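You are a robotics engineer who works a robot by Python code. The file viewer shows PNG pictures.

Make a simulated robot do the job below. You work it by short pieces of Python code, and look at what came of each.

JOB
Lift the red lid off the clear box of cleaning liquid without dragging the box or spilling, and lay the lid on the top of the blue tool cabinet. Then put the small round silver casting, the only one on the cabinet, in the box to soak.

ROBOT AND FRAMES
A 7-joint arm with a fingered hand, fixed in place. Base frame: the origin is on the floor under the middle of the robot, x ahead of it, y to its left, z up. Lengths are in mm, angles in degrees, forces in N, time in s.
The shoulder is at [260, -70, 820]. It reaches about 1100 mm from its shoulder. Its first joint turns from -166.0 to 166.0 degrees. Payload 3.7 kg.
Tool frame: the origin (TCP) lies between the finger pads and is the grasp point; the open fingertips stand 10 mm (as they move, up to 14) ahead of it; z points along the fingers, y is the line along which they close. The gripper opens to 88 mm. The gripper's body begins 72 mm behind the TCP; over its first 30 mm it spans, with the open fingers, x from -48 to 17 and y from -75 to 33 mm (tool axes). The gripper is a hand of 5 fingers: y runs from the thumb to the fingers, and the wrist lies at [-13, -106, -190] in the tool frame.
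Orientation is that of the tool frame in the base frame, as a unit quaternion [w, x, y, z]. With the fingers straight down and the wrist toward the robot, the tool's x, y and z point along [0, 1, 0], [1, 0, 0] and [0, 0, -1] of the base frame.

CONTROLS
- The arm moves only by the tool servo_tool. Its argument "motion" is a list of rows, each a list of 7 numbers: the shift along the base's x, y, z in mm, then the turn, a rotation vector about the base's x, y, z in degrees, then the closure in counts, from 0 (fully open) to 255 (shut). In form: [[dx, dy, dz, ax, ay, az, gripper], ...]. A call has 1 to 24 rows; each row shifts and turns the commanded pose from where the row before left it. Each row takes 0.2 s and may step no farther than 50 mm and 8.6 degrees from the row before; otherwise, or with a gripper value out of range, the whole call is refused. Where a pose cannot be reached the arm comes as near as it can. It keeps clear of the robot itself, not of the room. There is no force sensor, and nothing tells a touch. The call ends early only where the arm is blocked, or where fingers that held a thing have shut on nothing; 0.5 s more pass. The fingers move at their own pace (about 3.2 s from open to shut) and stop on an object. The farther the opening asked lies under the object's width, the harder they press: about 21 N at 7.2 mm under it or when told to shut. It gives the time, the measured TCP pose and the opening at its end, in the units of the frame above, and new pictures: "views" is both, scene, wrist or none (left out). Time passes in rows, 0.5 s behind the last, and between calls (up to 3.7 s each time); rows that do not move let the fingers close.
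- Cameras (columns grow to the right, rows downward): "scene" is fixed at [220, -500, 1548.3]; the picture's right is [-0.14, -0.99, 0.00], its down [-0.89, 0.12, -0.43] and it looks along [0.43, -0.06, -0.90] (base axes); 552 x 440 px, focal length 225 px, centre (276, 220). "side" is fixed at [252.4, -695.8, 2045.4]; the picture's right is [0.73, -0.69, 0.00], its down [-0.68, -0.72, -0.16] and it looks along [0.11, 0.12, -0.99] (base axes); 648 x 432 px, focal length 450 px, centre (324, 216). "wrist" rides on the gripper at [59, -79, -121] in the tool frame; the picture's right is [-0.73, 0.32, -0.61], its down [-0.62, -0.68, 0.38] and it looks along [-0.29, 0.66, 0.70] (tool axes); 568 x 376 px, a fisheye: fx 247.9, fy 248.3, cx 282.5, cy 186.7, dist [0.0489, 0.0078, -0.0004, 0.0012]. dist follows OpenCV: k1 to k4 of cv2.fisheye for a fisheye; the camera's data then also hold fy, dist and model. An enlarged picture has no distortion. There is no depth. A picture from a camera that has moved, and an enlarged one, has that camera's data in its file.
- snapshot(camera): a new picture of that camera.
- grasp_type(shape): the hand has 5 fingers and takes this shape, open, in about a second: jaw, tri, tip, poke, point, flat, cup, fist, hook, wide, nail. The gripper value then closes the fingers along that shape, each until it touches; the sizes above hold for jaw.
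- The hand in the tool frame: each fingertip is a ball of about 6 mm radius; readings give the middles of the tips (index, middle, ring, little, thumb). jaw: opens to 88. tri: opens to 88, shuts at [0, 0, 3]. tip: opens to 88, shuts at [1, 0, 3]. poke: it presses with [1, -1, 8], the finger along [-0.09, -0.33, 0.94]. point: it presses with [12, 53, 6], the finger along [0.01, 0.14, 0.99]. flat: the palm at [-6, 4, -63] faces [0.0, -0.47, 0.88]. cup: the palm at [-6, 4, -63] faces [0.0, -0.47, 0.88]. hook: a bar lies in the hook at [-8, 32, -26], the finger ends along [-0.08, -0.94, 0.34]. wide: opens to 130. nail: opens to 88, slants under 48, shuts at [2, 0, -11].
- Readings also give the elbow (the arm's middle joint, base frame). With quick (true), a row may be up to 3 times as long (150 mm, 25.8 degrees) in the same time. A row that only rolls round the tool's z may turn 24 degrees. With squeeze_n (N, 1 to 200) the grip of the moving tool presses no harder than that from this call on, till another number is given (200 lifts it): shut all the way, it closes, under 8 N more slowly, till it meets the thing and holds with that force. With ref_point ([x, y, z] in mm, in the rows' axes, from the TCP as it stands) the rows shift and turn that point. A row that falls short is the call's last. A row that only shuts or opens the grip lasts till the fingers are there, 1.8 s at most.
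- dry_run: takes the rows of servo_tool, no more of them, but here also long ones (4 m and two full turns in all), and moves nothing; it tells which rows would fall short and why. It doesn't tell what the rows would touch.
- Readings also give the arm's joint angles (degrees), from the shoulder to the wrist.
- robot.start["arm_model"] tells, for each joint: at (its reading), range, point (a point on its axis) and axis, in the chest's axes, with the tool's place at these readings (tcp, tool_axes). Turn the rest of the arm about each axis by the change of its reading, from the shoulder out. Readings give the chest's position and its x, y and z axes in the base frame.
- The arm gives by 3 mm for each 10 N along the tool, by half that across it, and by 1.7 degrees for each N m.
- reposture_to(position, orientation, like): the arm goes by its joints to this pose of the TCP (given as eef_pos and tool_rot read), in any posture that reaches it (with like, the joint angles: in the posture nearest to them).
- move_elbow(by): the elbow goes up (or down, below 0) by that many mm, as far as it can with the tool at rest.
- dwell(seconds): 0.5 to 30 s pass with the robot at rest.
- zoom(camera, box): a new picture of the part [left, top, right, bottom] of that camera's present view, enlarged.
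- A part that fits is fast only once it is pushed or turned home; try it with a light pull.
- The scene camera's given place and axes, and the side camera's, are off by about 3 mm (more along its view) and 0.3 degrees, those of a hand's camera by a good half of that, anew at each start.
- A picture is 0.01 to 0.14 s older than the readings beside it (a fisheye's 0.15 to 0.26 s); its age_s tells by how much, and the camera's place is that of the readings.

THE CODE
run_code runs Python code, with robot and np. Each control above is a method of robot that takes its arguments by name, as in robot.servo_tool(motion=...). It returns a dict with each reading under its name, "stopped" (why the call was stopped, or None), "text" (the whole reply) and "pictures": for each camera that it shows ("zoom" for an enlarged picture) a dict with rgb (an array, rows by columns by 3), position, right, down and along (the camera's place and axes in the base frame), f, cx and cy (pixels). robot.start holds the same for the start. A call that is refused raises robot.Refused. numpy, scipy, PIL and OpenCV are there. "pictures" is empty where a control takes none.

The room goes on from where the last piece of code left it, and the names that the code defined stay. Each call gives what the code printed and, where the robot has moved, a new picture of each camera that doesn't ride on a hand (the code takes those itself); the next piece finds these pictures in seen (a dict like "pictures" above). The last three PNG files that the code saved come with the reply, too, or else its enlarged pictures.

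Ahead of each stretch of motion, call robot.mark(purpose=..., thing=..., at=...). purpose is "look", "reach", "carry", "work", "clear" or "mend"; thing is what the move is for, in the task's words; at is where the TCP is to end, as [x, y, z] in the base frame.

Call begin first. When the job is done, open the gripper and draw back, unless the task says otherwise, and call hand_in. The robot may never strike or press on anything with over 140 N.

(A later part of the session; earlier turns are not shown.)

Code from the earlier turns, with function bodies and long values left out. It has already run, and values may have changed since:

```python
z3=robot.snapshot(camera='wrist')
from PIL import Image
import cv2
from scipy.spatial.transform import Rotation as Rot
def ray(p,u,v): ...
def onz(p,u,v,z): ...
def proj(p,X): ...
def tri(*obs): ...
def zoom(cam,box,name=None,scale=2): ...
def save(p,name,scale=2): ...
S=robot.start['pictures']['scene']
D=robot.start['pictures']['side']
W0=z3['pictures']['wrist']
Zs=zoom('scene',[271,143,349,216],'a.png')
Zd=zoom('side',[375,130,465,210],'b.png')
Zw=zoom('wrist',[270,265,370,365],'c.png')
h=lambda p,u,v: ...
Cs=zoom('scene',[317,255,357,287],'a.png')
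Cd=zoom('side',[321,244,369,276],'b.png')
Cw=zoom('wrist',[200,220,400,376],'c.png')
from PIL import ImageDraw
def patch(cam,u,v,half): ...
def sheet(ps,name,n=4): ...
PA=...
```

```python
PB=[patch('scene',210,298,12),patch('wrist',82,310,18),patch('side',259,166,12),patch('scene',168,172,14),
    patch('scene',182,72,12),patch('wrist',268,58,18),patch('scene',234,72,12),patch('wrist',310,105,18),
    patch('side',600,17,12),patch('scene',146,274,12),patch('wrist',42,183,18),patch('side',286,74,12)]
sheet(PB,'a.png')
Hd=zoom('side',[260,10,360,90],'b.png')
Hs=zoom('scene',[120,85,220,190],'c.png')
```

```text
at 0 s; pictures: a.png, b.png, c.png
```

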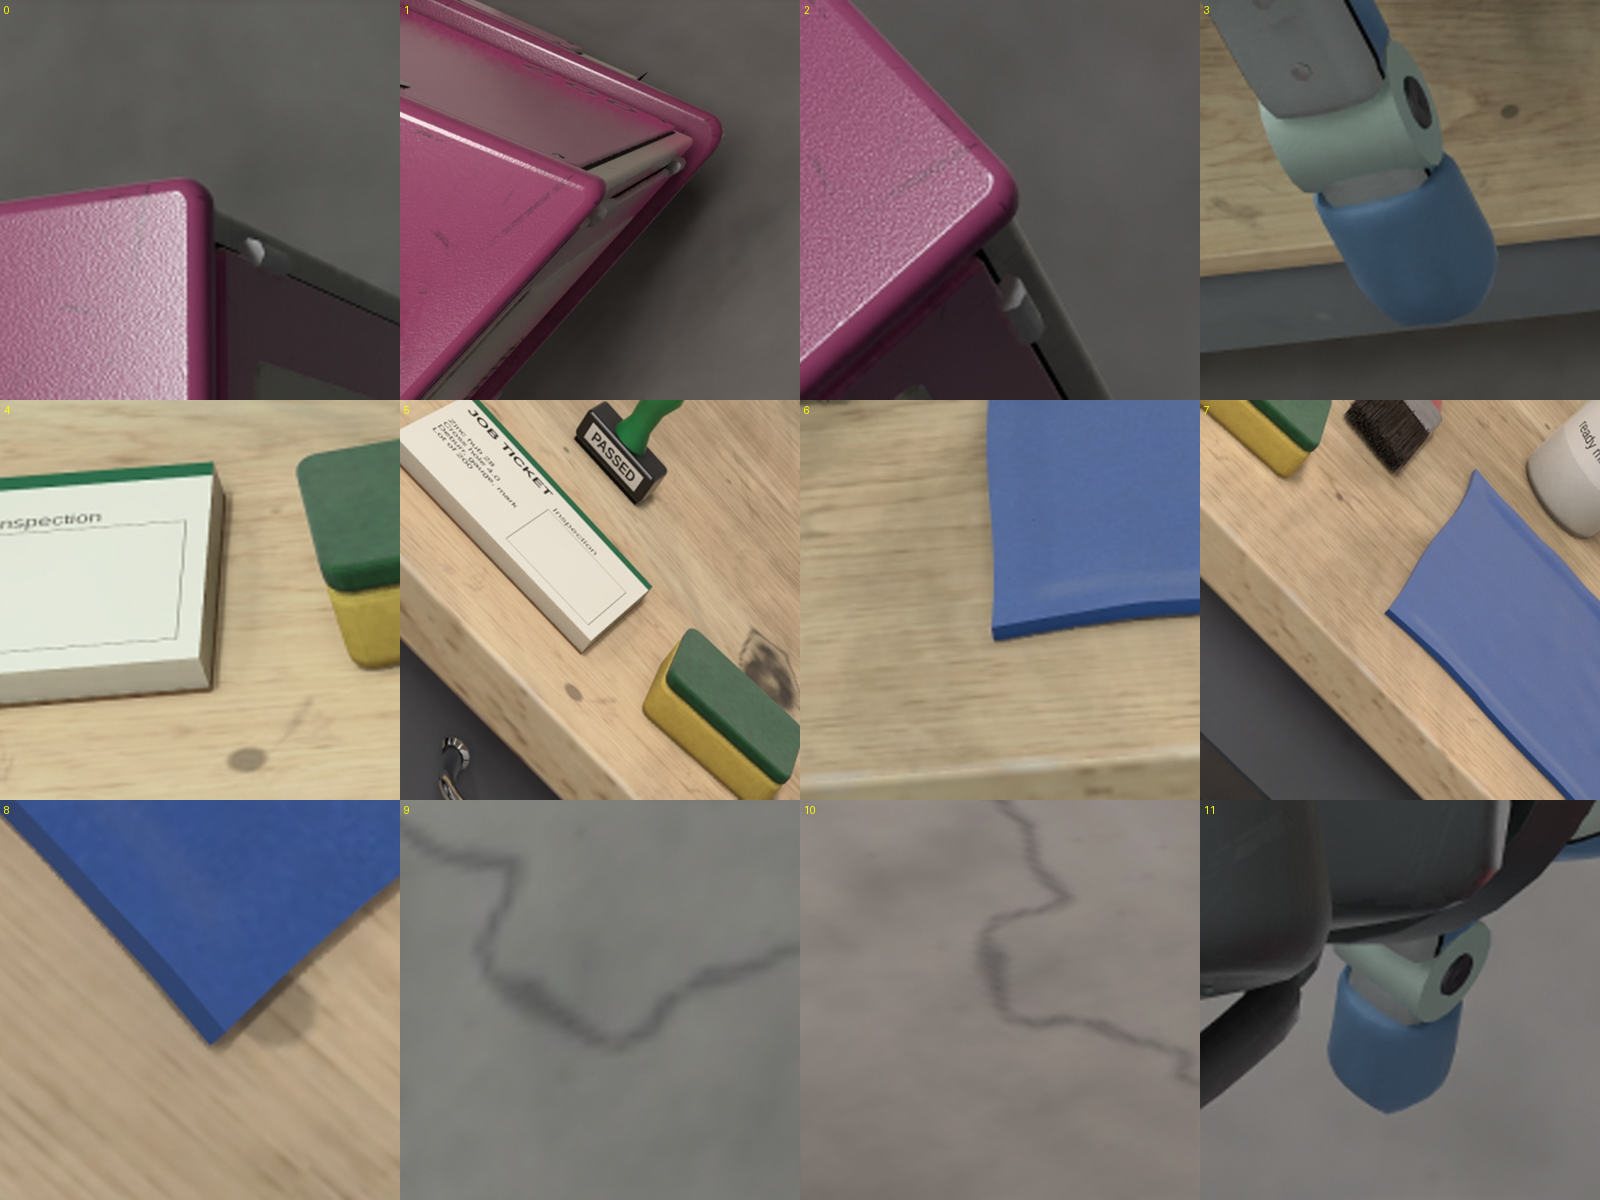

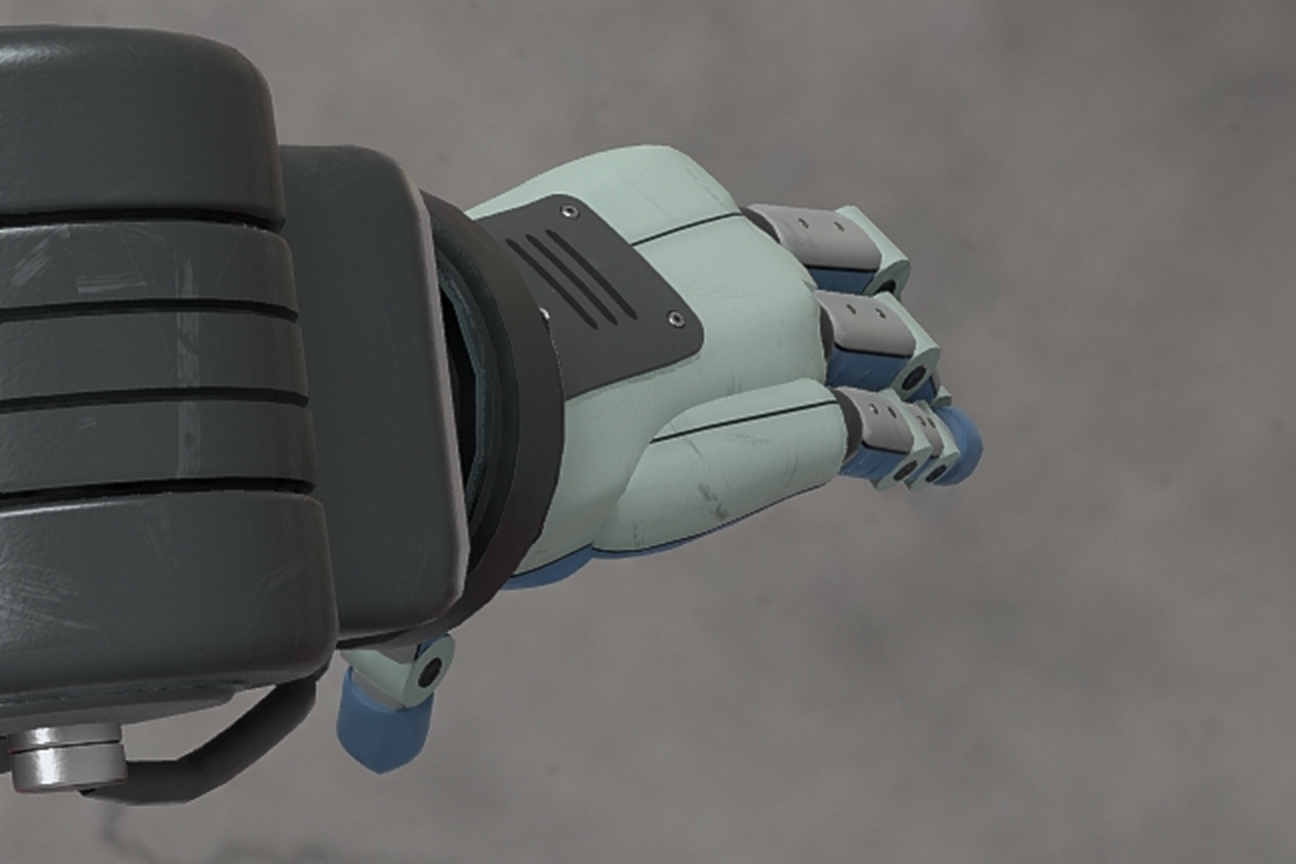

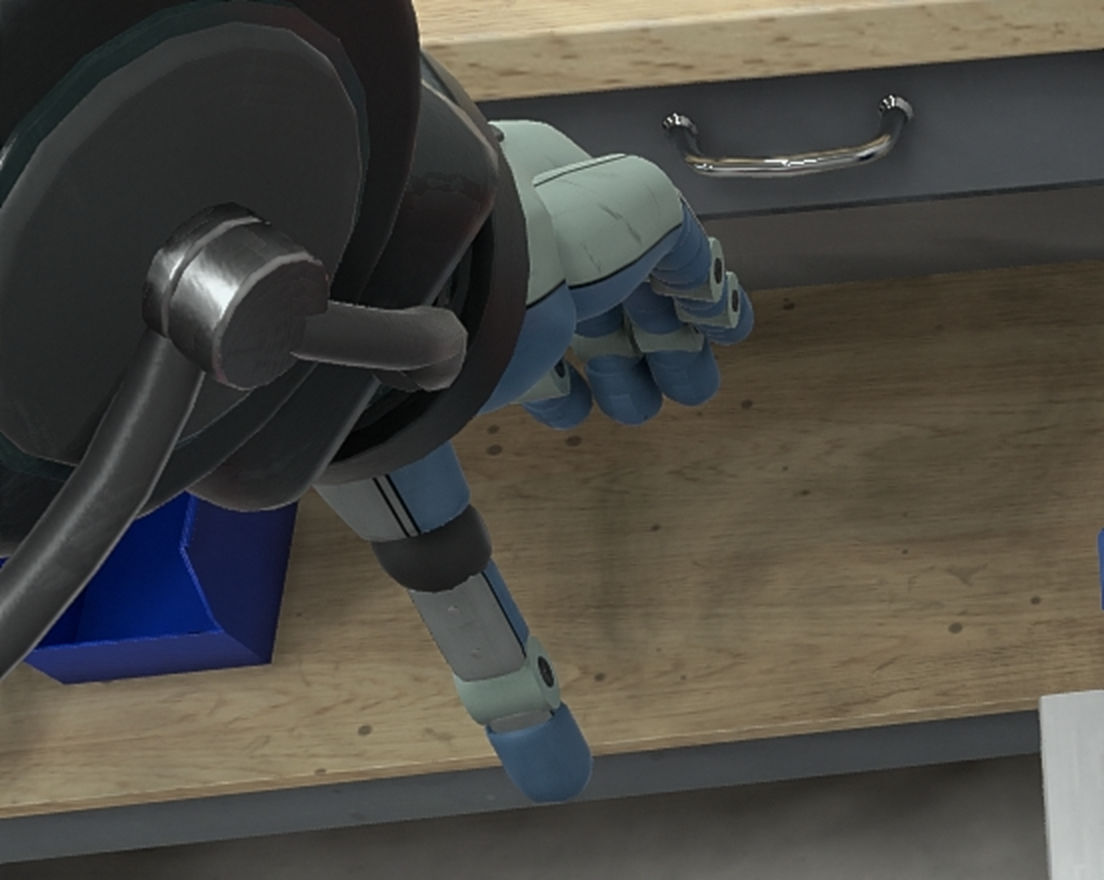

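```python
from scipy.optimize import least_squares
for p in (Zs,Cs,Hs,S): p['cam']='scene'
for p in (Zd,Cd,Hd,D): p['cam']='side'
for p in (Zw,Cw,W0): p['cam']='wrist'
def g(PS,x,y,n=4):
    i=int(x//400)+n*int(y//400); return (PS[i],x%400,y%400)
a=lambda x,y:g(PA,x,y); b=lambda x,y:g(PB,x,y)
OBS={
 'c0':[a(194,177),a(200,600),a(213,988)],
 'c1':[a(593,182),a(588,607)],
 'c2':[a(995,204),a(992,593)],
 'c3':[a(1404,180),a(1391,606)],
 'm0':[a(205,210),a(194,638),a(210,1007)],
 'm1':[a(575,219),a(547,620)],
 'm2':[a(935,188),a(989,562)],
 'm3':[a(1419,157),a(1424,613)],
 'hd':[a(585,967),a(932,972),a(1374,944)],
 'fTL':[h(Zs,497,717),h(Zd,292,618),h(Zw,421,848)],
 'fTR':[h(Zs,709,695),h(Zd,452,783),h(Zw,596,955)],
 'fBL':[h(Zs,486,765),h(Zd,277,636),h(Zw,347,838)],
 'fBR':[h(Zs,696,741),h(Zd,438,798)],
 'cast_top':[h(Cs,614,408),h(Cd,664,442)],
 'cast_disc':[h(Cs,600,424),h(Cd,662,446)],
 'card1':[b(213,463),b(651,587)],
 'card2':[b(198,658),b(588,641)],
 'knot':[b(247,760),b(574,692)],
 'cloth':[b(993,628),b(1388,609)],
 'crack':[b(519,862),b(1072,898)],
 'thumbpin':[b(1416,102),b(1458,974)],
 'rivet':[b(1302,71),h(Cw,392,522)],
}
def corr(p,c):
    # c: 6 params in the camera's own axes (shift mm, rot deg)
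    B=np.stack([p['right'],p['down'],p['along']],1)
    q=dict(p);q['position']=np.array(p['position'])+B@c[:3]
    B2=B@Rot.from_rotvec(np.radians(c[3:])).as_matrix()
    q['right'],q['down'],q['along']=B2.T
    return q
CAMS=['scene','side','wrist']
def bundle(OBS,extra=None,verbose=True):
    names=list(OBS)
    views=sorted({o[0].get('view',0) for v in OBS.values() for o in v if o[0]['cam']=='wrist'})
    nv=len(views);n0=18+6*nv
    x0=np.concatenate([np.zeros(n0)]+[tri(*OBS[n])[0] for n in names])
    sig={'scene':[3,3,5,.3,.3,.3],'side':[3,3,5,.3,.3,.3],'wrist':[1.5,1.5,2.5,.17,.17,.17]}
    def unpack(x):
        C={c:x[6*i:6*i+6] for i,c in enumerate(CAMS)}
        V={v:x[18+6*i:24+6*i] for i,v in enumerate(views)}
        P={n:x[n0+3*i:n0+3+3*i] for i,n in enumerate(names)}
        return C,V,P
    def res(x,det=False):
        C,V,P=unpack(x);r=[];dd={}
        for c in CAMS: r+=list(C[c]/sig[c])
        for v in views: r+=list(V[v]/[.4,.4,.4,.06,.06,.06])
        for n in names:
            for p,u,v in OBS[n]:
                c=C[p['cam']]+(V[p.get('view',0)] if p['cam']=='wrist' else 0)
                e=(proj(corr(p,c),P[n])[0]-[u,v])/p['f']/({'scene':.0006,'side':.0003,'wrist':.001}[p['cam']])
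                r+=list(e);dd.setdefault(n,[]).append(round(float(np.linalg.norm(e)),1))
        for k in 'cm':
            for i in (1,2,3): r.append((P[k+str(i)][2]-P[k+'0'][2])/(.3 if k=='c' else .7))
        for i in range(4): r+=list((P['c%d'%i]-P['m%d'%i])[:2]/1.0)
        r.append(P['crack'][2]/2)
        r+= [(P['fTL'][2]-P['fTR'][2])/.3,(P['fBL'][2]-P['fBR'][2])/.3]
        r+=list((P['c0']-P['c1']+P['c2']-P['c3'])[:2]/.3)
        r.append(np.dot(P['c0']-P['c1'],P['c0']-P['c3'])/680/.3)
        if extra: r+=list(extra(P))
        return dd if det else np.array(r)
    s=least_squares(res,x0,loss='soft_l1',f_scale=2)
    C,V,P=unpack(s.x);dd=res(s.x,True)
    sd=np.sqrt(np.diag(np.linalg.inv(s.jac.T@s.jac)));_,_,PS_=unpack(sd)
    if verbose:
        for c in C: print(c,C[c].round(2))
        for v in V: print(v,V[v].round(2))
        for n in names: print(n,P[n].round(1),PS_[n].round(1),dd[n])
    return C,V,P
C,V,P=bundle(OBS)
```

```text
scene [ 0.73  0.51 -5.94  0.17  0.15 -0.02]
side [-1.53 -0.66  4.1  -0.08 -0.27  0.03]
wrist [ 0.39 -0.17  0.94  0.05  0.02 -0.03]
0 [ 0.03 -0.01  0.02  0.01  0.   -0.  ]
c0 [ 777.4 -446.7  971.4] [3.  1.9 3.4] [1.3, 0.5, 2.6]
c1 [ 776.7 -888.4  971.4] [3.1 3.5 3.4] [0.4, 0.3]
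c2 [ 116.8 -887.6  971.4] [2.6 3.2 3.4] [0.1, 0.8]
c3 [ 117.4 -445.9  971.5] [2.2 1.8 3.4] [0.4, 1.2]
m0 [ 776.8 -448.6  961. ] [3.  1.9 3.5] [0.8, 0.4, 4.5]
m1 [ 775.6 -887.3  960.7] [3.2 3.5 3.5] [0.3, 0.5]
m2 [ 118.2 -886.3  960.9] [2.6 3.2 3.5] [0.5, 0.5]
m3 [ 118.4 -447.4  960.9] [2.2 1.8 3.5] [0.9, 1.9]
hd [ 737.2 -406.2  928.6] [2.9 1.8 3.8] [0.7, 1.0, 0.7]
fTL [ 512.4 -623.1 1024.2] [2.  2.1 2.9] [0.8, 1.2, 0.4]
fTR [ 511.8 -672.  1024.2] [2.  2.3 2.9] [1.2, 0.8, 0.7]
fBL [ 511.9 -622.6 1003.9] [2.  2.1 3.1] [0.4, 0.7, 0.3]
fBR [ 512.  -672.2 1003.9] [2.  2.3 3.1] [1.3, 1.1]
cast_top [ 328.8 -678.8  986.1] [1.9 2.3 3.5] [0.3, 0.2]
cast_disc [ 328.7 -678.9  980.4] [1.9 2.3 3.5] [0.1, 0.1]
card1 [1415.2 -216.2  911.5] [12.4  3.5  6.7] [0.1, 0.2]
card2 [1315.  -214.9  908.9] [11.   3.3  6.5] [0.4, 0.7]
knot [1272.1 -229.4  902.7] [10.2  3.1  6.4] [0.3, 0.5]
cloth [1306.9 -451.   904.6] [9.  2.8 5.5] [0.0, 0.0]
crack [ 7.482e+02  3.798e+02 -2.000e-01] [3.1 3.5 2. ] [0.4, 0.4]
thumbpin [ 471.1 -365.2 1270.5] [1.9 1.6 2.3] [0.1, 0.1]
rivet [ 466.7 -358.3 1281.9] [1.8 1.4 2.2] [0.1, 0.1]
at 0 s; pictures: none, as the robot has not moved
```

```python
def cc(p): 
    return corr(p,C[p['cam']]+(V.get(p.get('view',0),0) if p['cam']=='wrist' else 0))
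def redmask(im):
    im=im.astype(int);return ((im[...,0]-im[...,1])>35)&(im[...,0]>1.6*im[...,2])&(im[...,0]>1.7*im[...,1])
def outline(p):
    cs,_=cv2.findContours(redmask(p['rgb']).astype(np.uint8),cv2.RETR_EXTERNAL,cv2.CHAIN_APPROX_NONE)
    return max(cs,key=cv2.contourArea)[:,0,:]+.5
for p in (Zd,Zs):
    q=cc(p);pts=np.array([onz(q,u,v,1023)[:2] for u,v in outline(p)],np.float32)
    print(cv2.minAreaRect(pts),pts.min(0),pts.max(0))
    for x in (550,600,650):
        s=pts[abs(pts[:,0]-x)<3];print(x,s[:,1].min(),s[:,1].max())
def ony(p,u,v,y):
    o,d=ray(p,u,v); return o+d*(y-o[1])/d[1]
q=cc(Zw)
print('skirt bottom',ony(q,363/2,500/2,-600),ony(q,410/2,310/2,-600),'skirt top',ony(q,378/2,690/2,-603),ony(q,420/2,500/2,-600))
print('box bottom',onz(q,268/2,480/2,961),onz(q,310/2,330/2,961), onz(cc(Zs),550/2,786/2,961))
q=cc(Cd);print('casting',onz(q,497/2,456/2,963),onz(q,813/2,456/2,963),onz(q,522/2,446/2,980),onz(q,801/2,446/2,980))
def quat2R(q): return Rot.from_quat([q[1],q[2],q[3],q[0]])
R0=Rot.from_matrix(np.array([[0,1,0],[1,0,0],[0,0,-1.]]).T)
def Rz(a): return Rot.from_euler('z',a,degrees=True)
cur=np.array(robot.start['eef_pos'])
d=np.array([598,-648,1085])-cur
r=robot.dry_run(motion=[[*d,0,0,-90,0],[0,0,-70,0,0,0,0],[0,0,60,0,0,0,0],[-190,110,0,0,0,0,0],[0,0,-100,0,0,0,0],[0,0,60,0,0,0,0],[-80,-140,0,0,0,90,0],[0,0,-60,0,0,0,0],[0,0,90,0,0,0,0],[280,40,0,0,0,0,0],[0,0,-80,0,0,0,0]])
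print(r['text'])
```

```text
((594.7320556640625, -646.9627075195312), (98.04811096191406, 175.56105041503906), 89.93445587158203) [ 506.94986 -696.014  ] [ 682.5018 -597.8869]
550 -695.9234 -597.8869
600 -695.98474 -598.0283
650 -695.8896 -598.03534
((593.1685791015625, -647.4788818359375), (100.89715576171875, 183.19200134277344), 89.88655853271484) [ 501.548  -697.8597] [ 684.78156 -596.928  ]
550 -697.38605 -597.0314
600 -697.3823 -597.04016
650 -697.37836 -597.7244
skirt bottom [ 564.46039749 -600.         1011.3216665 ] [ 603.8221459  -600.         1011.12203187] skirt top [ 531.52525052 -603.         1025.49700853] [ 564.63585255 -600.         1028.33236769]
box bottom [ 574.09583158 -613.43440218  961.        ] [ 608.24496338 -613.38329228  961.        ] [ 526.68031218 -646.84361291  961.        ]
casting [ 318.76145824 -669.16371052  963.        ] [ 339.08842984 -688.3291605   963.        ] [ 319.89358384 -670.41647696  980.        ] [ 337.55972378 -687.07327119  980.        ]
every row is in reach
fingertips at the last pose, as now bent (base frame): [[655.0, -632.0, 983.0], [656.0, -646.0, 982.0], [656.0, -660.0, 985.0], [654.0, -673.0, 1001.0], [556.0, -637.0, 984.0]]
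at 0 s; pictures: scene, side
```

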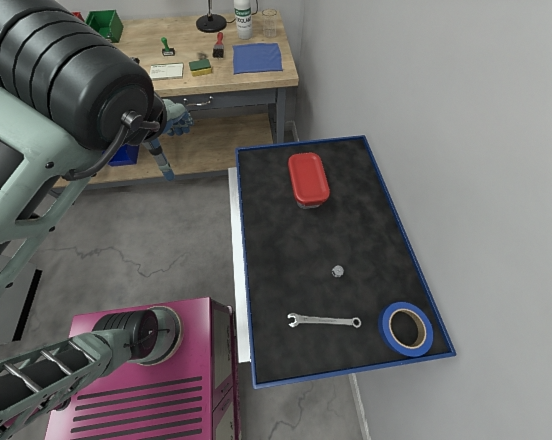

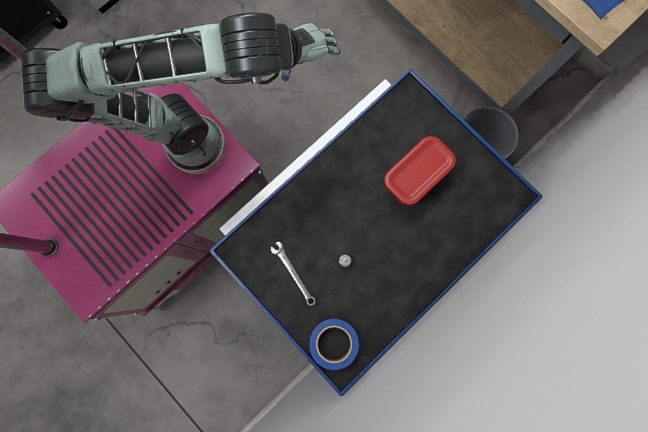

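```python
CMD={'p':np.array(robot.start['eef_pos'],float),'R':R0,'g':0}
def show(r):
    for k in ('stopped','clock','eef_pos','tool_rot','grip_width','fingertips','joint angles','elbow'): print(k,r.get(k))
    R=quat2R(r['tool_rot']);print('tips base',(np.array(r['eef_pos'])+R.apply(np.array(r['fingertips']))).round(1).tolist())
def rows_for(ctrl,R1=None,n=None,g=None,ease=True):
    # Bezier from the commanded pose through control points
    pts=np.array([CMD['p']]+[np.array(c,float) for c in ctrl]);R1=CMD['R'] if R1 is None else R1
    rv=(R1*CMD['R'].inv()).as_rotvec(degrees=True)
    from math import comb
    t=np.linspace(0,1,400);m=len(pts)-1
    cur=sum(comb(m,i)*((1-t)**(m-i)*t**i)[:,None]*pts[i] for i in range(m+1))
    L=np.r_[0,np.cumsum(np.linalg.norm(np.diff(cur,axis=0),axis=1))]
    u=np.linspace(0,1,n+1)
    s=(0.75*(0.5-0.5*np.cos(np.pi*u))+0.25*u) if ease else u
    Pp=np.stack([np.interp(s*L[-1],L,cur[:,k]) for k in range(3)],1) if L[-1]>1e-6 else np.tile(pts[0],(n+1,1))
    gg=[CMD['g'] if g is None else g]*n if not isinstance(g,(list,np.ndarray)) else list(g)
    rows=[[*map(float,Pp[i+1]-Pp[i]),*map(float,rv*(s[i+1]-s[i])),int(gg[i])] for i in range(n)]
    return rows
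def run(rows,**kw):
    r=robot.servo_tool(motion=rows,**kw)
    for w in rows:
        CMD['p']=CMD['p']+np.array(w[:3]);CMD['R']=Rot.from_rotvec(w[3:6],degrees=True)*CMD['R'];CMD['g']=w[6]
    print('cmd',CMD['p'].round(1));show(r);return r
robot.mark(purpose='reach',thing='red lid',at=[600,-647,1017])
r=robot.grasp_type(shape='wide');show(r)
RL=Rz(-90)*R0
rows=rows_for([[590,-620,1220],[600,-647,1075]],RL,n=16,g=20)
print(np.abs(np.array(rows)).max(0))
r=run(rows,views='wrist')
W1=robot.snapshot(camera='wrist')['pictures']['wrist'];save(W1,'a.png',3)
```

```text
stopped None
clock 0.9
eef_pos [518.0, -358.2, 1254.4]
tool_rot [0.0, 0.707, 0.707, 0.0]
grip_width 128.4
fingertips [[5.7, 69.0, -10.4], [-9.3, 68.3, -9.0], [-23.0, 67.9, -10.8], [-38.1, 60.6, -27.0], [0.5, -70.0, -12.5]]
joint angles [1.3, -17.6, -41.3, 84.5, 13.4, 81.4, -42.7]
elbow [149.9, -92.0, 1274.6]
tips base [[587.0, -352.5, 1264.8], [586.3, -367.5, 1263.4], [585.9, -381.2, 1265.2], [578.6, -396.3, 1281.4], [448.0, -357.7, 1266.9]]
[ 8.2877063  29.53258596 20.98072765  0.          0.          7.99054837
 20.        ]
cmd [ 600. -647. 1075.]
stopped None
clock 5.2
eef_pos [597.2, -643.9, 1075.3]
tool_rot [0.002, 1.0, 0.0, -0.003]
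grip_width 121.0
fingertips [[4.4, 64.9, -8.8], [-8.7, 66.0, -6.3], [-22.3, 67.4, -9.8], [-38.1, 62.3, -28.7], [0.5, -66.3, -8.5]]
joint angles [10.5, 23.1, -63.8, 81.6, 7.7, 52.6, 21.4]
elbow [451.8, -142.4, 1240.3]
tips base [[601.7, -708.8, 1084.3], [588.5, -709.9, 1081.9], [575.0, -711.3, 1085.5], [559.3, -706.1, 1104.5], [597.8, -577.6, 1083.5]]
at 5 s; pictures: scene, side, a.png
```

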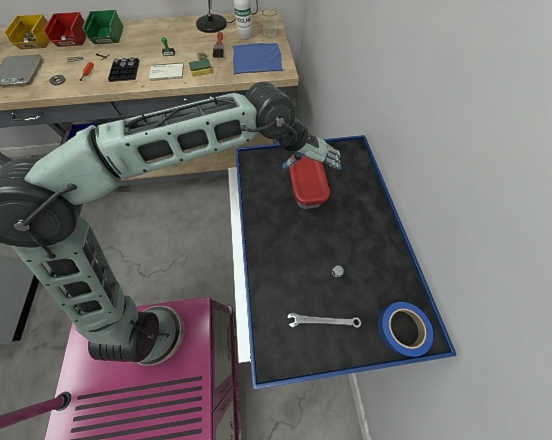

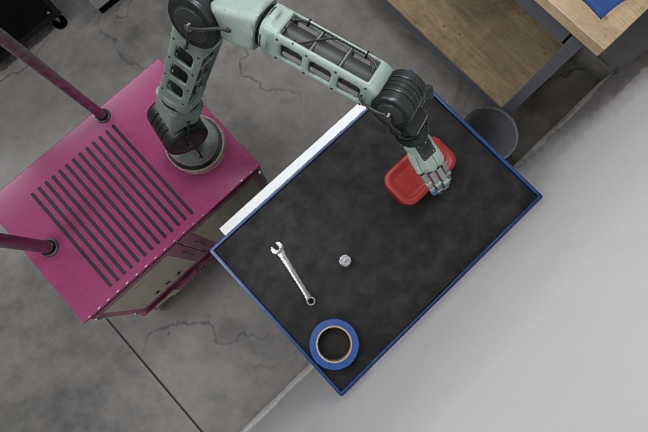

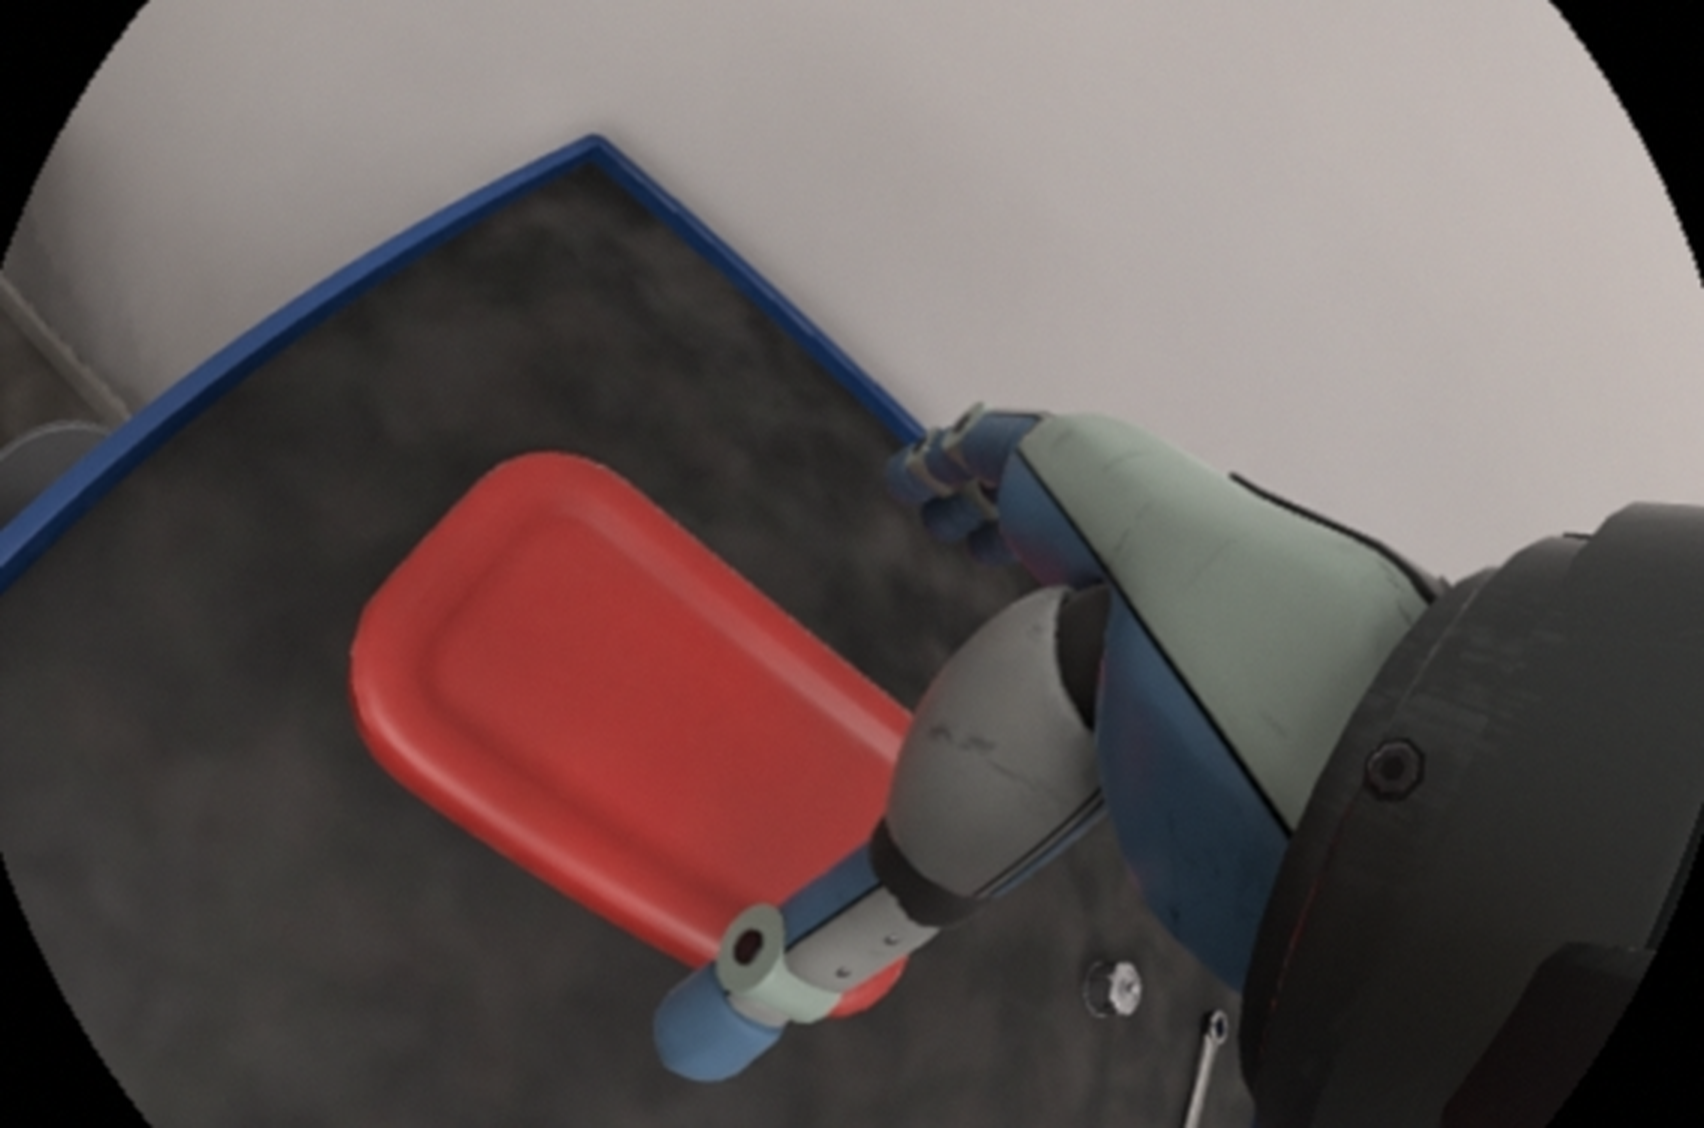

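```python
r1=r
AM=robot.start['arm_model']
def fk(q):
    p=np.array(AM['tcp'],float);R=np.array(AM['tool_axes'],float).T
    for i in range(6,-1,-1):
        Ri=Rot.from_rotvec(np.array(AM['axis'][i])*(q[i]-AM['at'][i]),degrees=True).as_matrix();c=np.array(AM['point'][i])
        p=c+Ri@(p-c);R=Ri@R
    CA=np.array(robot.start['chest axes']).T
    return (np.array(robot.start['chest position'])+CA@p).round(1),(CA@R).round(4)
print(fk(robot.start['joint angles']),fk(r['joint angles']),r['chest position'],r['chest axes'])
print({k:v for k,v in W1.items() if k!='rgb'})
PC=[patch('wrist',198,50,15),patch('wrist',372,329,15),patch('wrist',405,342,15),patch('scene',356,322,10),patch('side',310,301,10),patch('wrist',270,318,35),patch('scene',289,163,10),patch('scene',330,158,14),patch('side',435,178,20),patch('wrist',315,155,28)]
for p in PC: p['view']=1
W1['cam']='wrist';W1['view']=1
sheet(PC,'a.png')
Zw1=zoom('wrist',[105,135,320,350],'b.png');Zw1['cam']='wrist';Zw1['view']=1
```

```text
(array([ 515.8, -357.2, 1254.2]), array([[ 8.e-04,  1.e+00,  3.e-04],
       [ 1.e+00, -8.e-04, -2.e-04],
       [-2.e-04,  3.e-04, -1.e+00]])) (array([ 596.2, -642.2, 1076. ]), array([[ 1.0e+00, -1.0e-04, -3.1e-03],
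       [-2.0e-04, -1.0e+00, -4.0e-03],
       [-3.1e-03,  4.0e-03, -1.0e+00]])) [261.0, -0.2, 819.2] [[1.0, 0.0, -0.001], [0.0, 1.0, 0.0009], [0.001, -0.0009, 1.0]]
{'position': array([ 656.4, -565.7, 1194.9]), 'right': array([-0.7234, -0.3184,  0.6127]), 'down': array([-0.6248,  0.6795, -0.3846]), 'along': array([-0.294 , -0.661 , -0.6904]), 'f': 247.9, 'cx': 282.5, 'cy': 186.7, 'fy': 248.3, 'dist': array([ 0.0489,  0.0078, -0.0004,  0.0012]), 'model': 'fisheye', 'age_s': 0.183}
at 5 s; pictures: a.png, b.png
```

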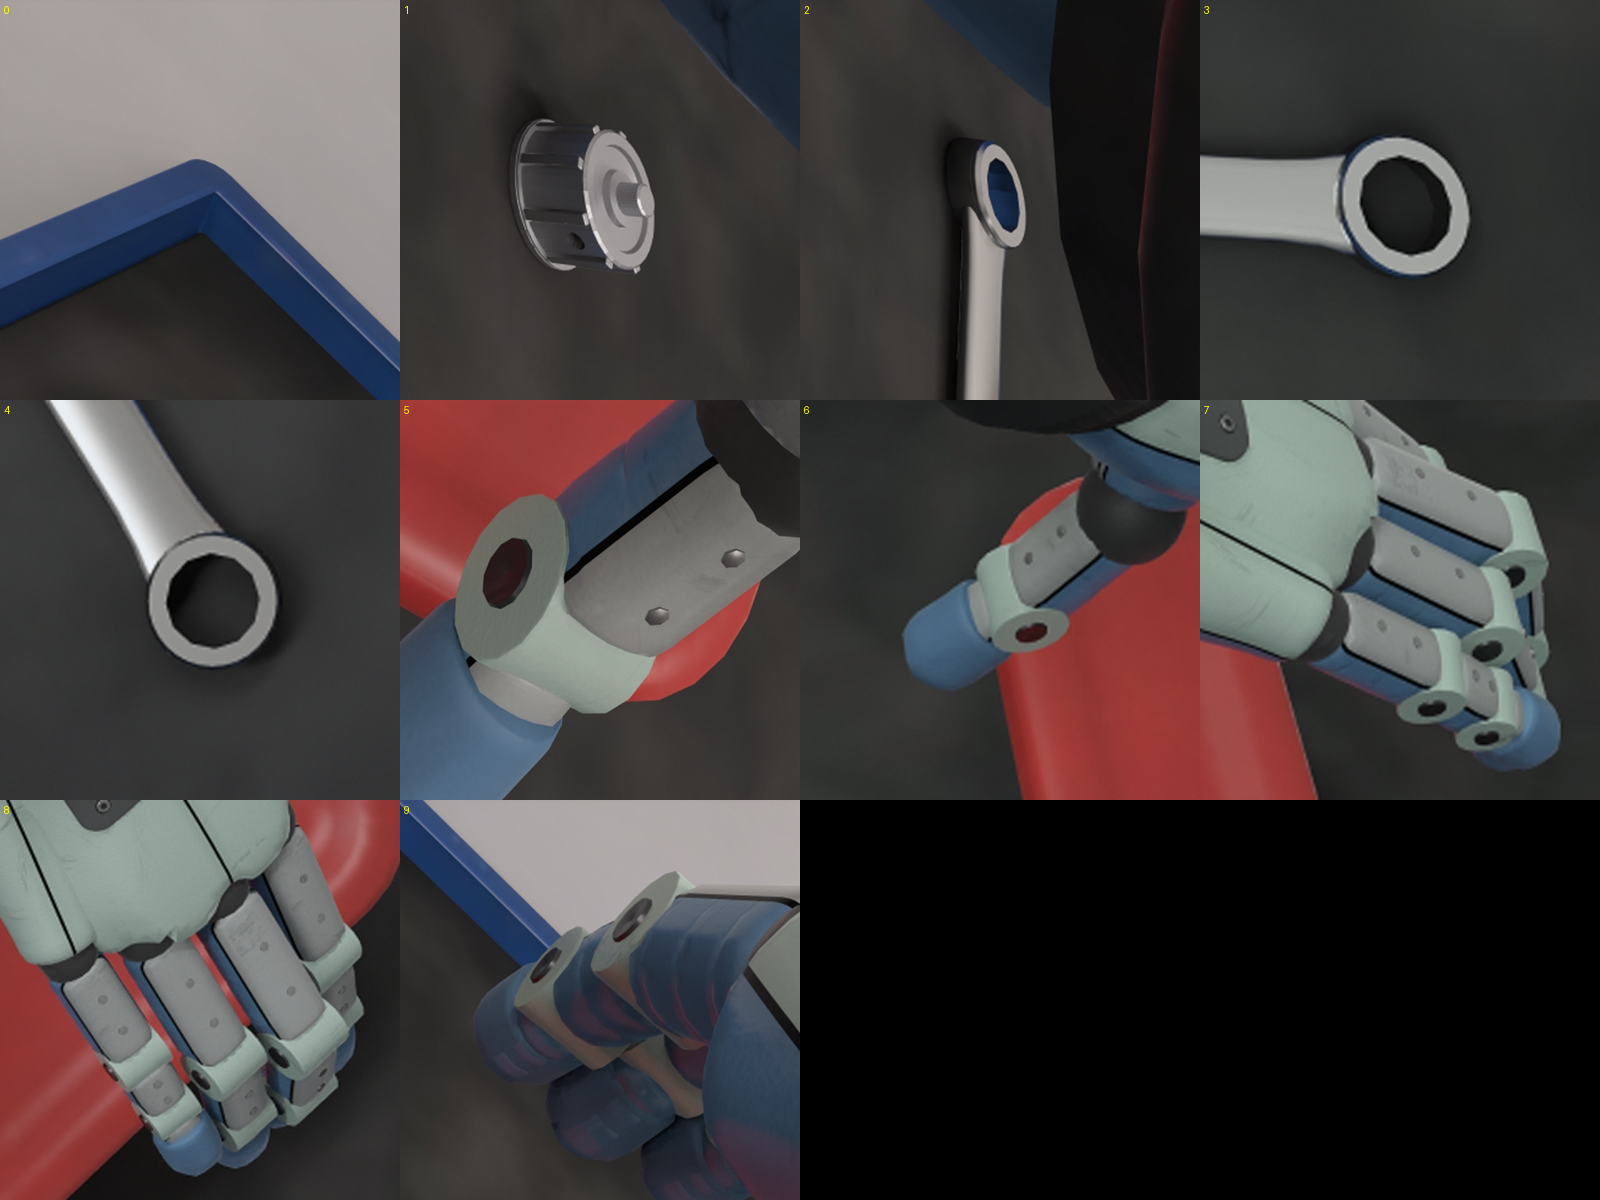

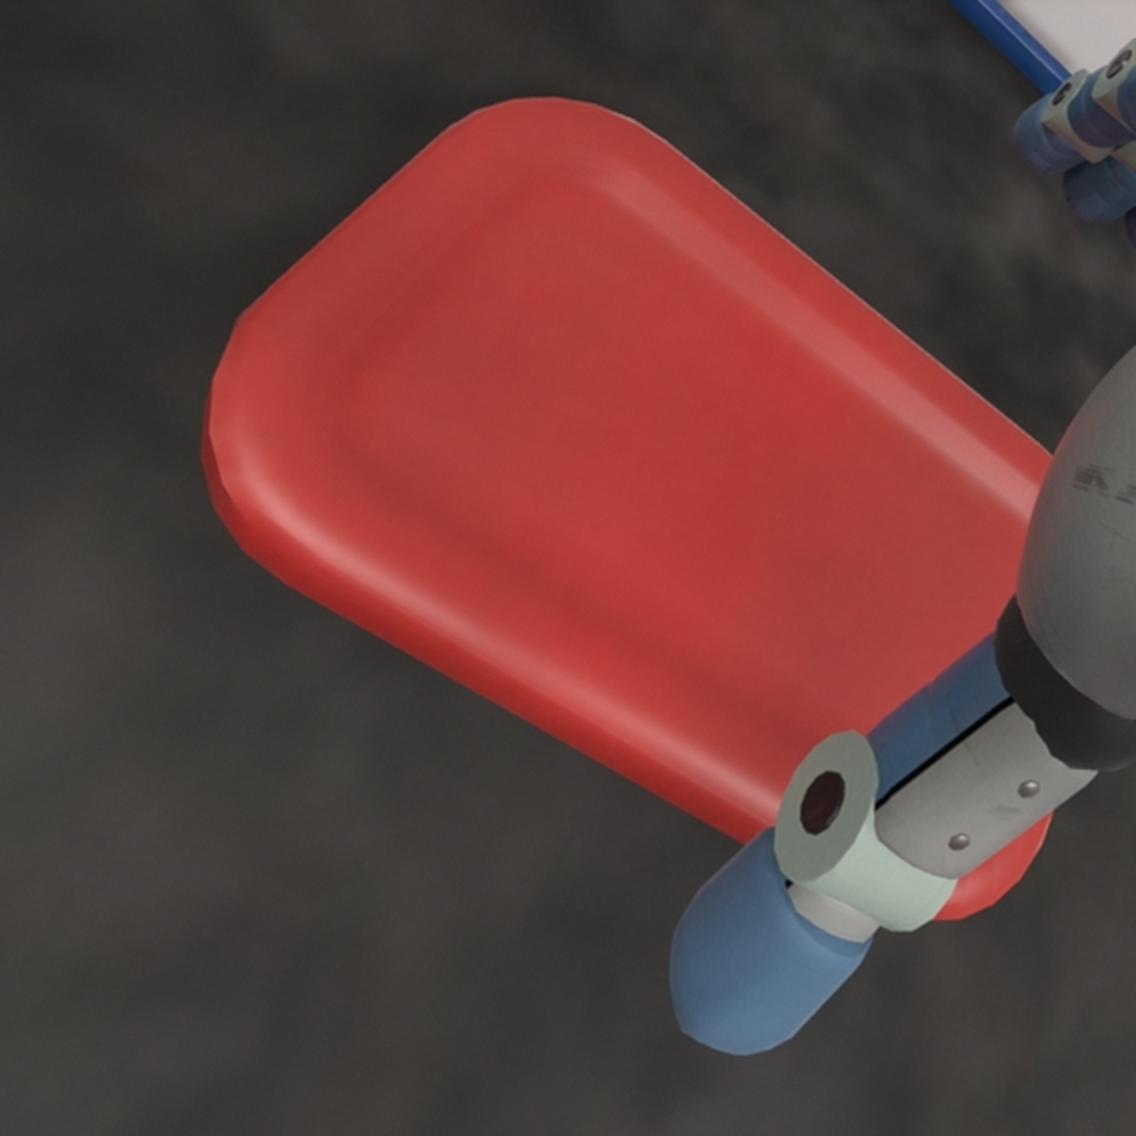

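```python
c_=lambda x,y:g(PC,x,y)
OBS['c1'].append(c_(217,193));OBS['m1'].append(c_(201,234))
OBS['cast_top'].append(c_(646,200));OBS['cast_disc'].append(c_(620,199))
OBS['ring']=[c_(1003,194),c_(1406,206),c_(213,601)]
OBS['riv1']=[c_(657,616),c_(1028,558)]
OBS['riv2']=[c_(733,558),c_(1061,532)]
OBS['f1']=[c_(1420,473),c_(264,946)]
OBS['f2']=[c_(1471,495),c_(291,991)]
OBS['f3']=[c_(1382,626),c_(102,1000)]
C,V,P=bundle(OBS)
for p in (Zd,Zs,Zw1):
    q=cc(p);pts=np.array([onz(q,u,v,P['fTL'][2])[:2] for u,v in outline(p)],np.float32)
    print(pts.min(0),pts.max(0))
    for x in (550,600,650):
        s=pts[abs(pts[:,0]-x)<3];print(x,s[:,1].min(),s[:,1].max())
for y in (-596,-598,-600,-602):
    print(y,ony(cc(Zw),363/2,500/2,y).round(1),ony(cc(Zw1),500/2,705/2,y).round(1))
```

```text
scene [ 1.15 -0.72 -4.38  0.22  0.16 -0.04]
side [-0.47 -0.68  4.01 -0.04 -0.2   0.02]
wrist [ 0.74 -0.78  3.34  0.11  0.07 -0.06]
0 [-0.01 -0.07  0.02  0.01 -0.01  0.  ]
1 [ 0.06  0.02  0.05  0.01  0.01 -0.01]
c0 [ 780.9 -447.4  969.5] [1.5 1.2 2.4] [1.0, 0.6, 2.5]
c1 [ 780.3 -890.   969.5] [1.6 1.9 2.4] [0.4, 0.6, 0.5]
c2 [ 118.8 -889.3  969.5] [1.6 1.7 2.4] [0.2, 0.7]
c3 [ 119.4 -446.7  969.5] [1.3 1.1 2.4] [0.4, 0.9]
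m0 [ 780.3 -449.3  959.2] [1.6 1.2 2.5] [0.9, 0.5, 4.7]
m1 [ 779.4 -889.   959. ] [1.7 1.9 2.5] [0.5, 1.0, 0.7]
m2 [ 120.2 -887.8  959. ] [1.6 1.7 2.5] [0.5, 0.4]
m3 [ 120.4 -448.3  959. ] [1.3 1.1 2.6] [0.9, 2.1]
hd [ 740.6 -406.8  926.7] [1.6 1.1 2.8] [0.7, 1.0, 0.6]
fTL [ 515.1 -624.1 1022.6] [0.8 0.9 2.3] [0.9, 1.2, 0.4]
fTR [ 514.5 -673.2 1022.6] [0.8 1.  2.3] [1.2, 0.9, 0.8]
fBL [ 514.6 -623.6 1002.2] [0.8 0.9 2.4] [0.4, 0.6, 0.3]
fBR [ 514.7 -673.4 1002.2] [0.8 1.  2.4] [1.2, 1.0]
cast_top [ 331.2 -680.   984.2] [0.8 0.9 2.2] [0.3, 0.3, 0.0]
cast_disc [ 331.1 -680.   978.2] [0.8 0.9 2.2] [0.5, 0.2, 0.7]
card1 [1421.3 -216.   909.4] [10.4  3.2  5.9] [0.1, 0.1]
card2 [1320.6 -214.7  906.9] [9.2 3.  5.7] [0.4, 0.6]
knot [1277.4 -229.3  900.7] [8.5 2.8 5.5] [0.3, 0.5]
cloth [1312.1 -451.6  902.8] [7.3 2.3 4.8] [0.0, 0.1]
crack [ 7.509e+02  3.784e+02 -3.000e-01] [2.6 2.6 2. ] [0.5, 0.5]
thumbpin [ 473.3 -365.8 1269.5] [1.1 1.1 2.1] [0.1, 0.1]
rivet [ 469.  -358.8 1280.8] [0.9 0.9 2. ] [0.2, 0.1]
ring [ 207.3 -692.8  969.3] [1.1 1.  2.3] [0.3, 0.1, 0.2]
riv1 [ 593.8 -591.7 1108.2] [0.8 0.8 1.9] [0.1, 0.3]
riv2 [ 592.9 -596.8 1115. ] [0.8 0.8 1.9] [0.0, 0.1]
f1 [ 587.5 -687.3 1139.9] [1.1 1.1 2.2] [0.4, 0.3]
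f2 [ 587.2 -697.7 1133.5] [1.1 1.1 2.2] [0.0, 0.0]
f3 [ 554.7 -672.5 1141.6] [1.  1.  2.2] [0.1, 0.1]
[ 509.36057 -697.2372 ] [ 685.16583 -599.0242 ]
550 -697.14655 -599.0242
600 -697.06525 -599.2401
650 -697.168 -599.1591
[ 503.63287 -698.6223 ] [ 686.93536 -597.69525]
550 -698.47107 -597.79865
600 -698.1456 -597.80164
650 -698.14935 -598.1943
[ 535.97375 -699.1681 ] [ 684.1485 -597.3178]
550 -699.0236 -632.0229
600 -699.0345 -597.3388
650 -699.1016 -597.3492
-596 [ 565.2 -596.  1015.9] [ 621.2 -596.  1031.7]
-598 [ 566.  -598.  1013.4] [ 618.7 -598.  1019.9]
-600 [ 566.9 -600.  1011. ] [ 616.2 -600.  1008. ]
-602 [ 567.7 -602.  1008.6] [ 613.7 -602.   996.2]
at 5 s; pictures: none, as the robot has not moved
```

```python
def tips(r):
    return np.array(r['eef_pos'])+quat2R(r['tool_rot']).apply(np.array(r['fingertips']))
def over(p,X,rad=6,col=(255,255,0)):
    q=cc(p);o=dict(p);im=Image.fromarray(p['rgb']);d=ImageDraw.Draw(im)
    for x in np.atleast_2d(X):
        v=x-q['position'];v/=np.linalg.norm(v);e1=np.cross(v,[0.3,1,0.1]);e1/=np.linalg.norm(e1);e2=np.cross(v,e1)
        t=np.linspace(0,2*np.pi,40);d.line([tuple(w) for w in proj(q,x+rad*(np.outer(np.cos(t),e1)+np.outer(np.sin(t),e2)))],fill=col)
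    o['rgb']=np.array(im);return o
pw=patch('wrist',240,335,35);pw['view']=1
T1=tips(r1);T0=tips(robot.start)
sheet([over(p,T1) for p in (pw,PC[6],PC[7],PC[8],PC[9])]+[over(PB[3],T0),over(PB[11],T0),over(PA[8],T0)],'a.png')
```

```text
at 5 s; pictures: a.png
```

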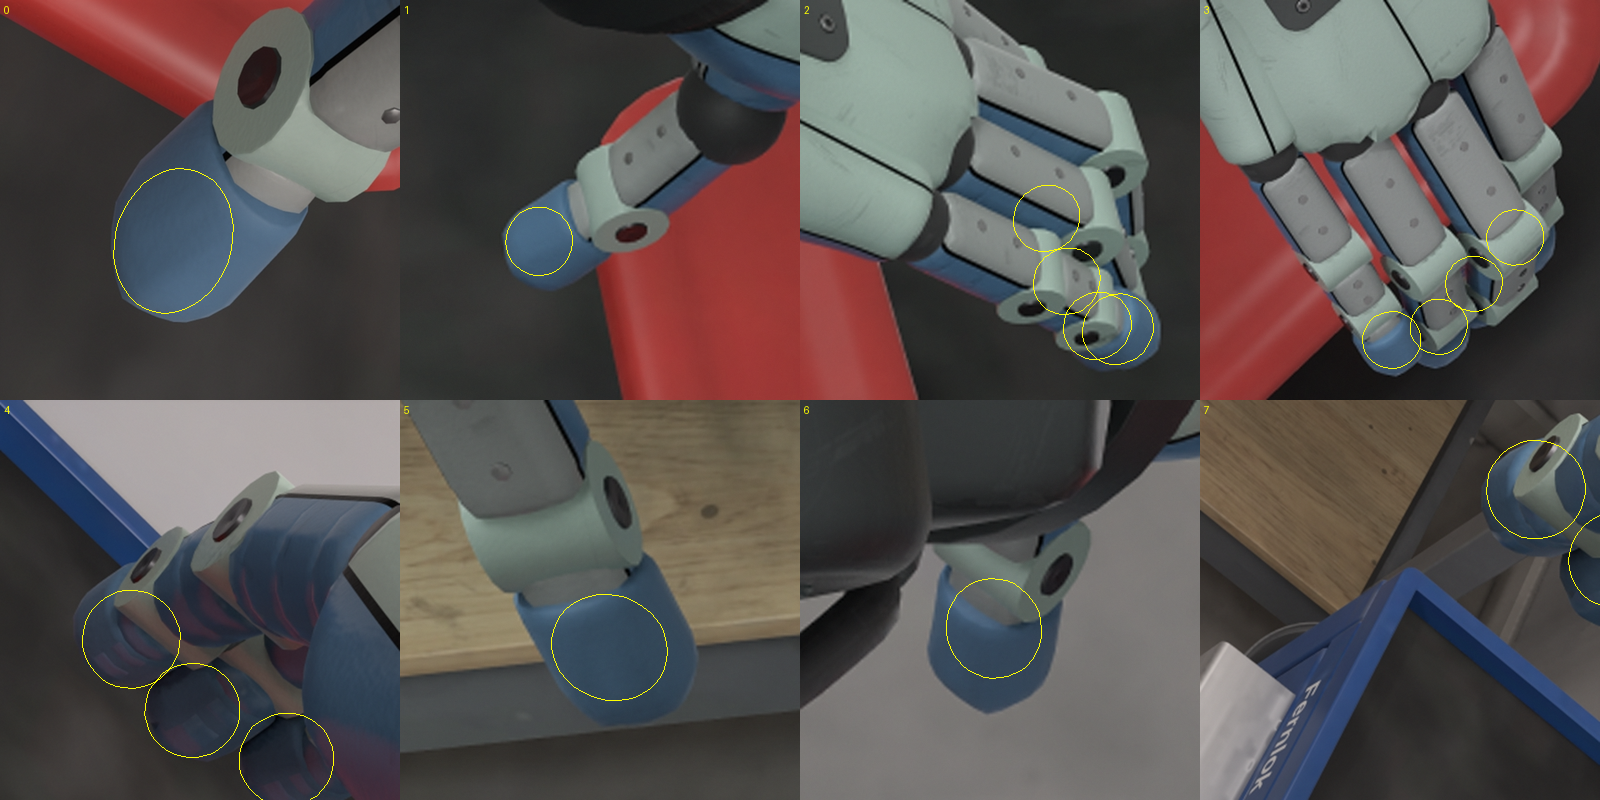

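```python
def sync(r): CMD['p']=np.array(r['eef_pos'],float)
sync(r1)
robot.mark(purpose='reach',thing='red lid',at=[602,-648,1017])
r=run(rows_for([[602,-648.3,1050],[602,-648.3,1017]],n=7,g=40))
r2=r
W2=robot.snapshot(camera='wrist')['pictures']['wrist'];W2['cam']='wrist';W2['view']=2;save(W2,'a.png',3)
Z2s=zoom('scene',[271,143,349,216],'b.png');Z2s['cam']='scene'
Z2d=zoom('side',[375,130,465,210],'c.png');Z2d['cam']='side'
```

```text
cmd [ 602.  -648.3 1017. ]
stopped None
clock 7.1
eef_pos [601.2, -650.8, 1017.5]
tool_rot [0.002, 1.0, 0.0, -0.003]
grip_width 108.4
fingertips [[4.9, 60.2, -3.1], [-8.5, 60.6, -3.3], [-22.9, 60.4, -6.5], [-36.7, 57.8, -23.9], [-0.2, -60.9, -3.6]]
joint angles [11.0, 24.9, -62.2, 87.5, 8.8, 45.6, 21.8]
elbow [463.3, -147.3, 1237.1]
tips base [[606.1, -711.0, 1020.8], [592.7, -711.4, 1021.1], [578.3, -711.2, 1024.4], [564.6, -708.5, 1041.9], [601.0, -589.9, 1020.9]]
at 7 s; pictures: scene, side, a.png, b.png, c.png
```

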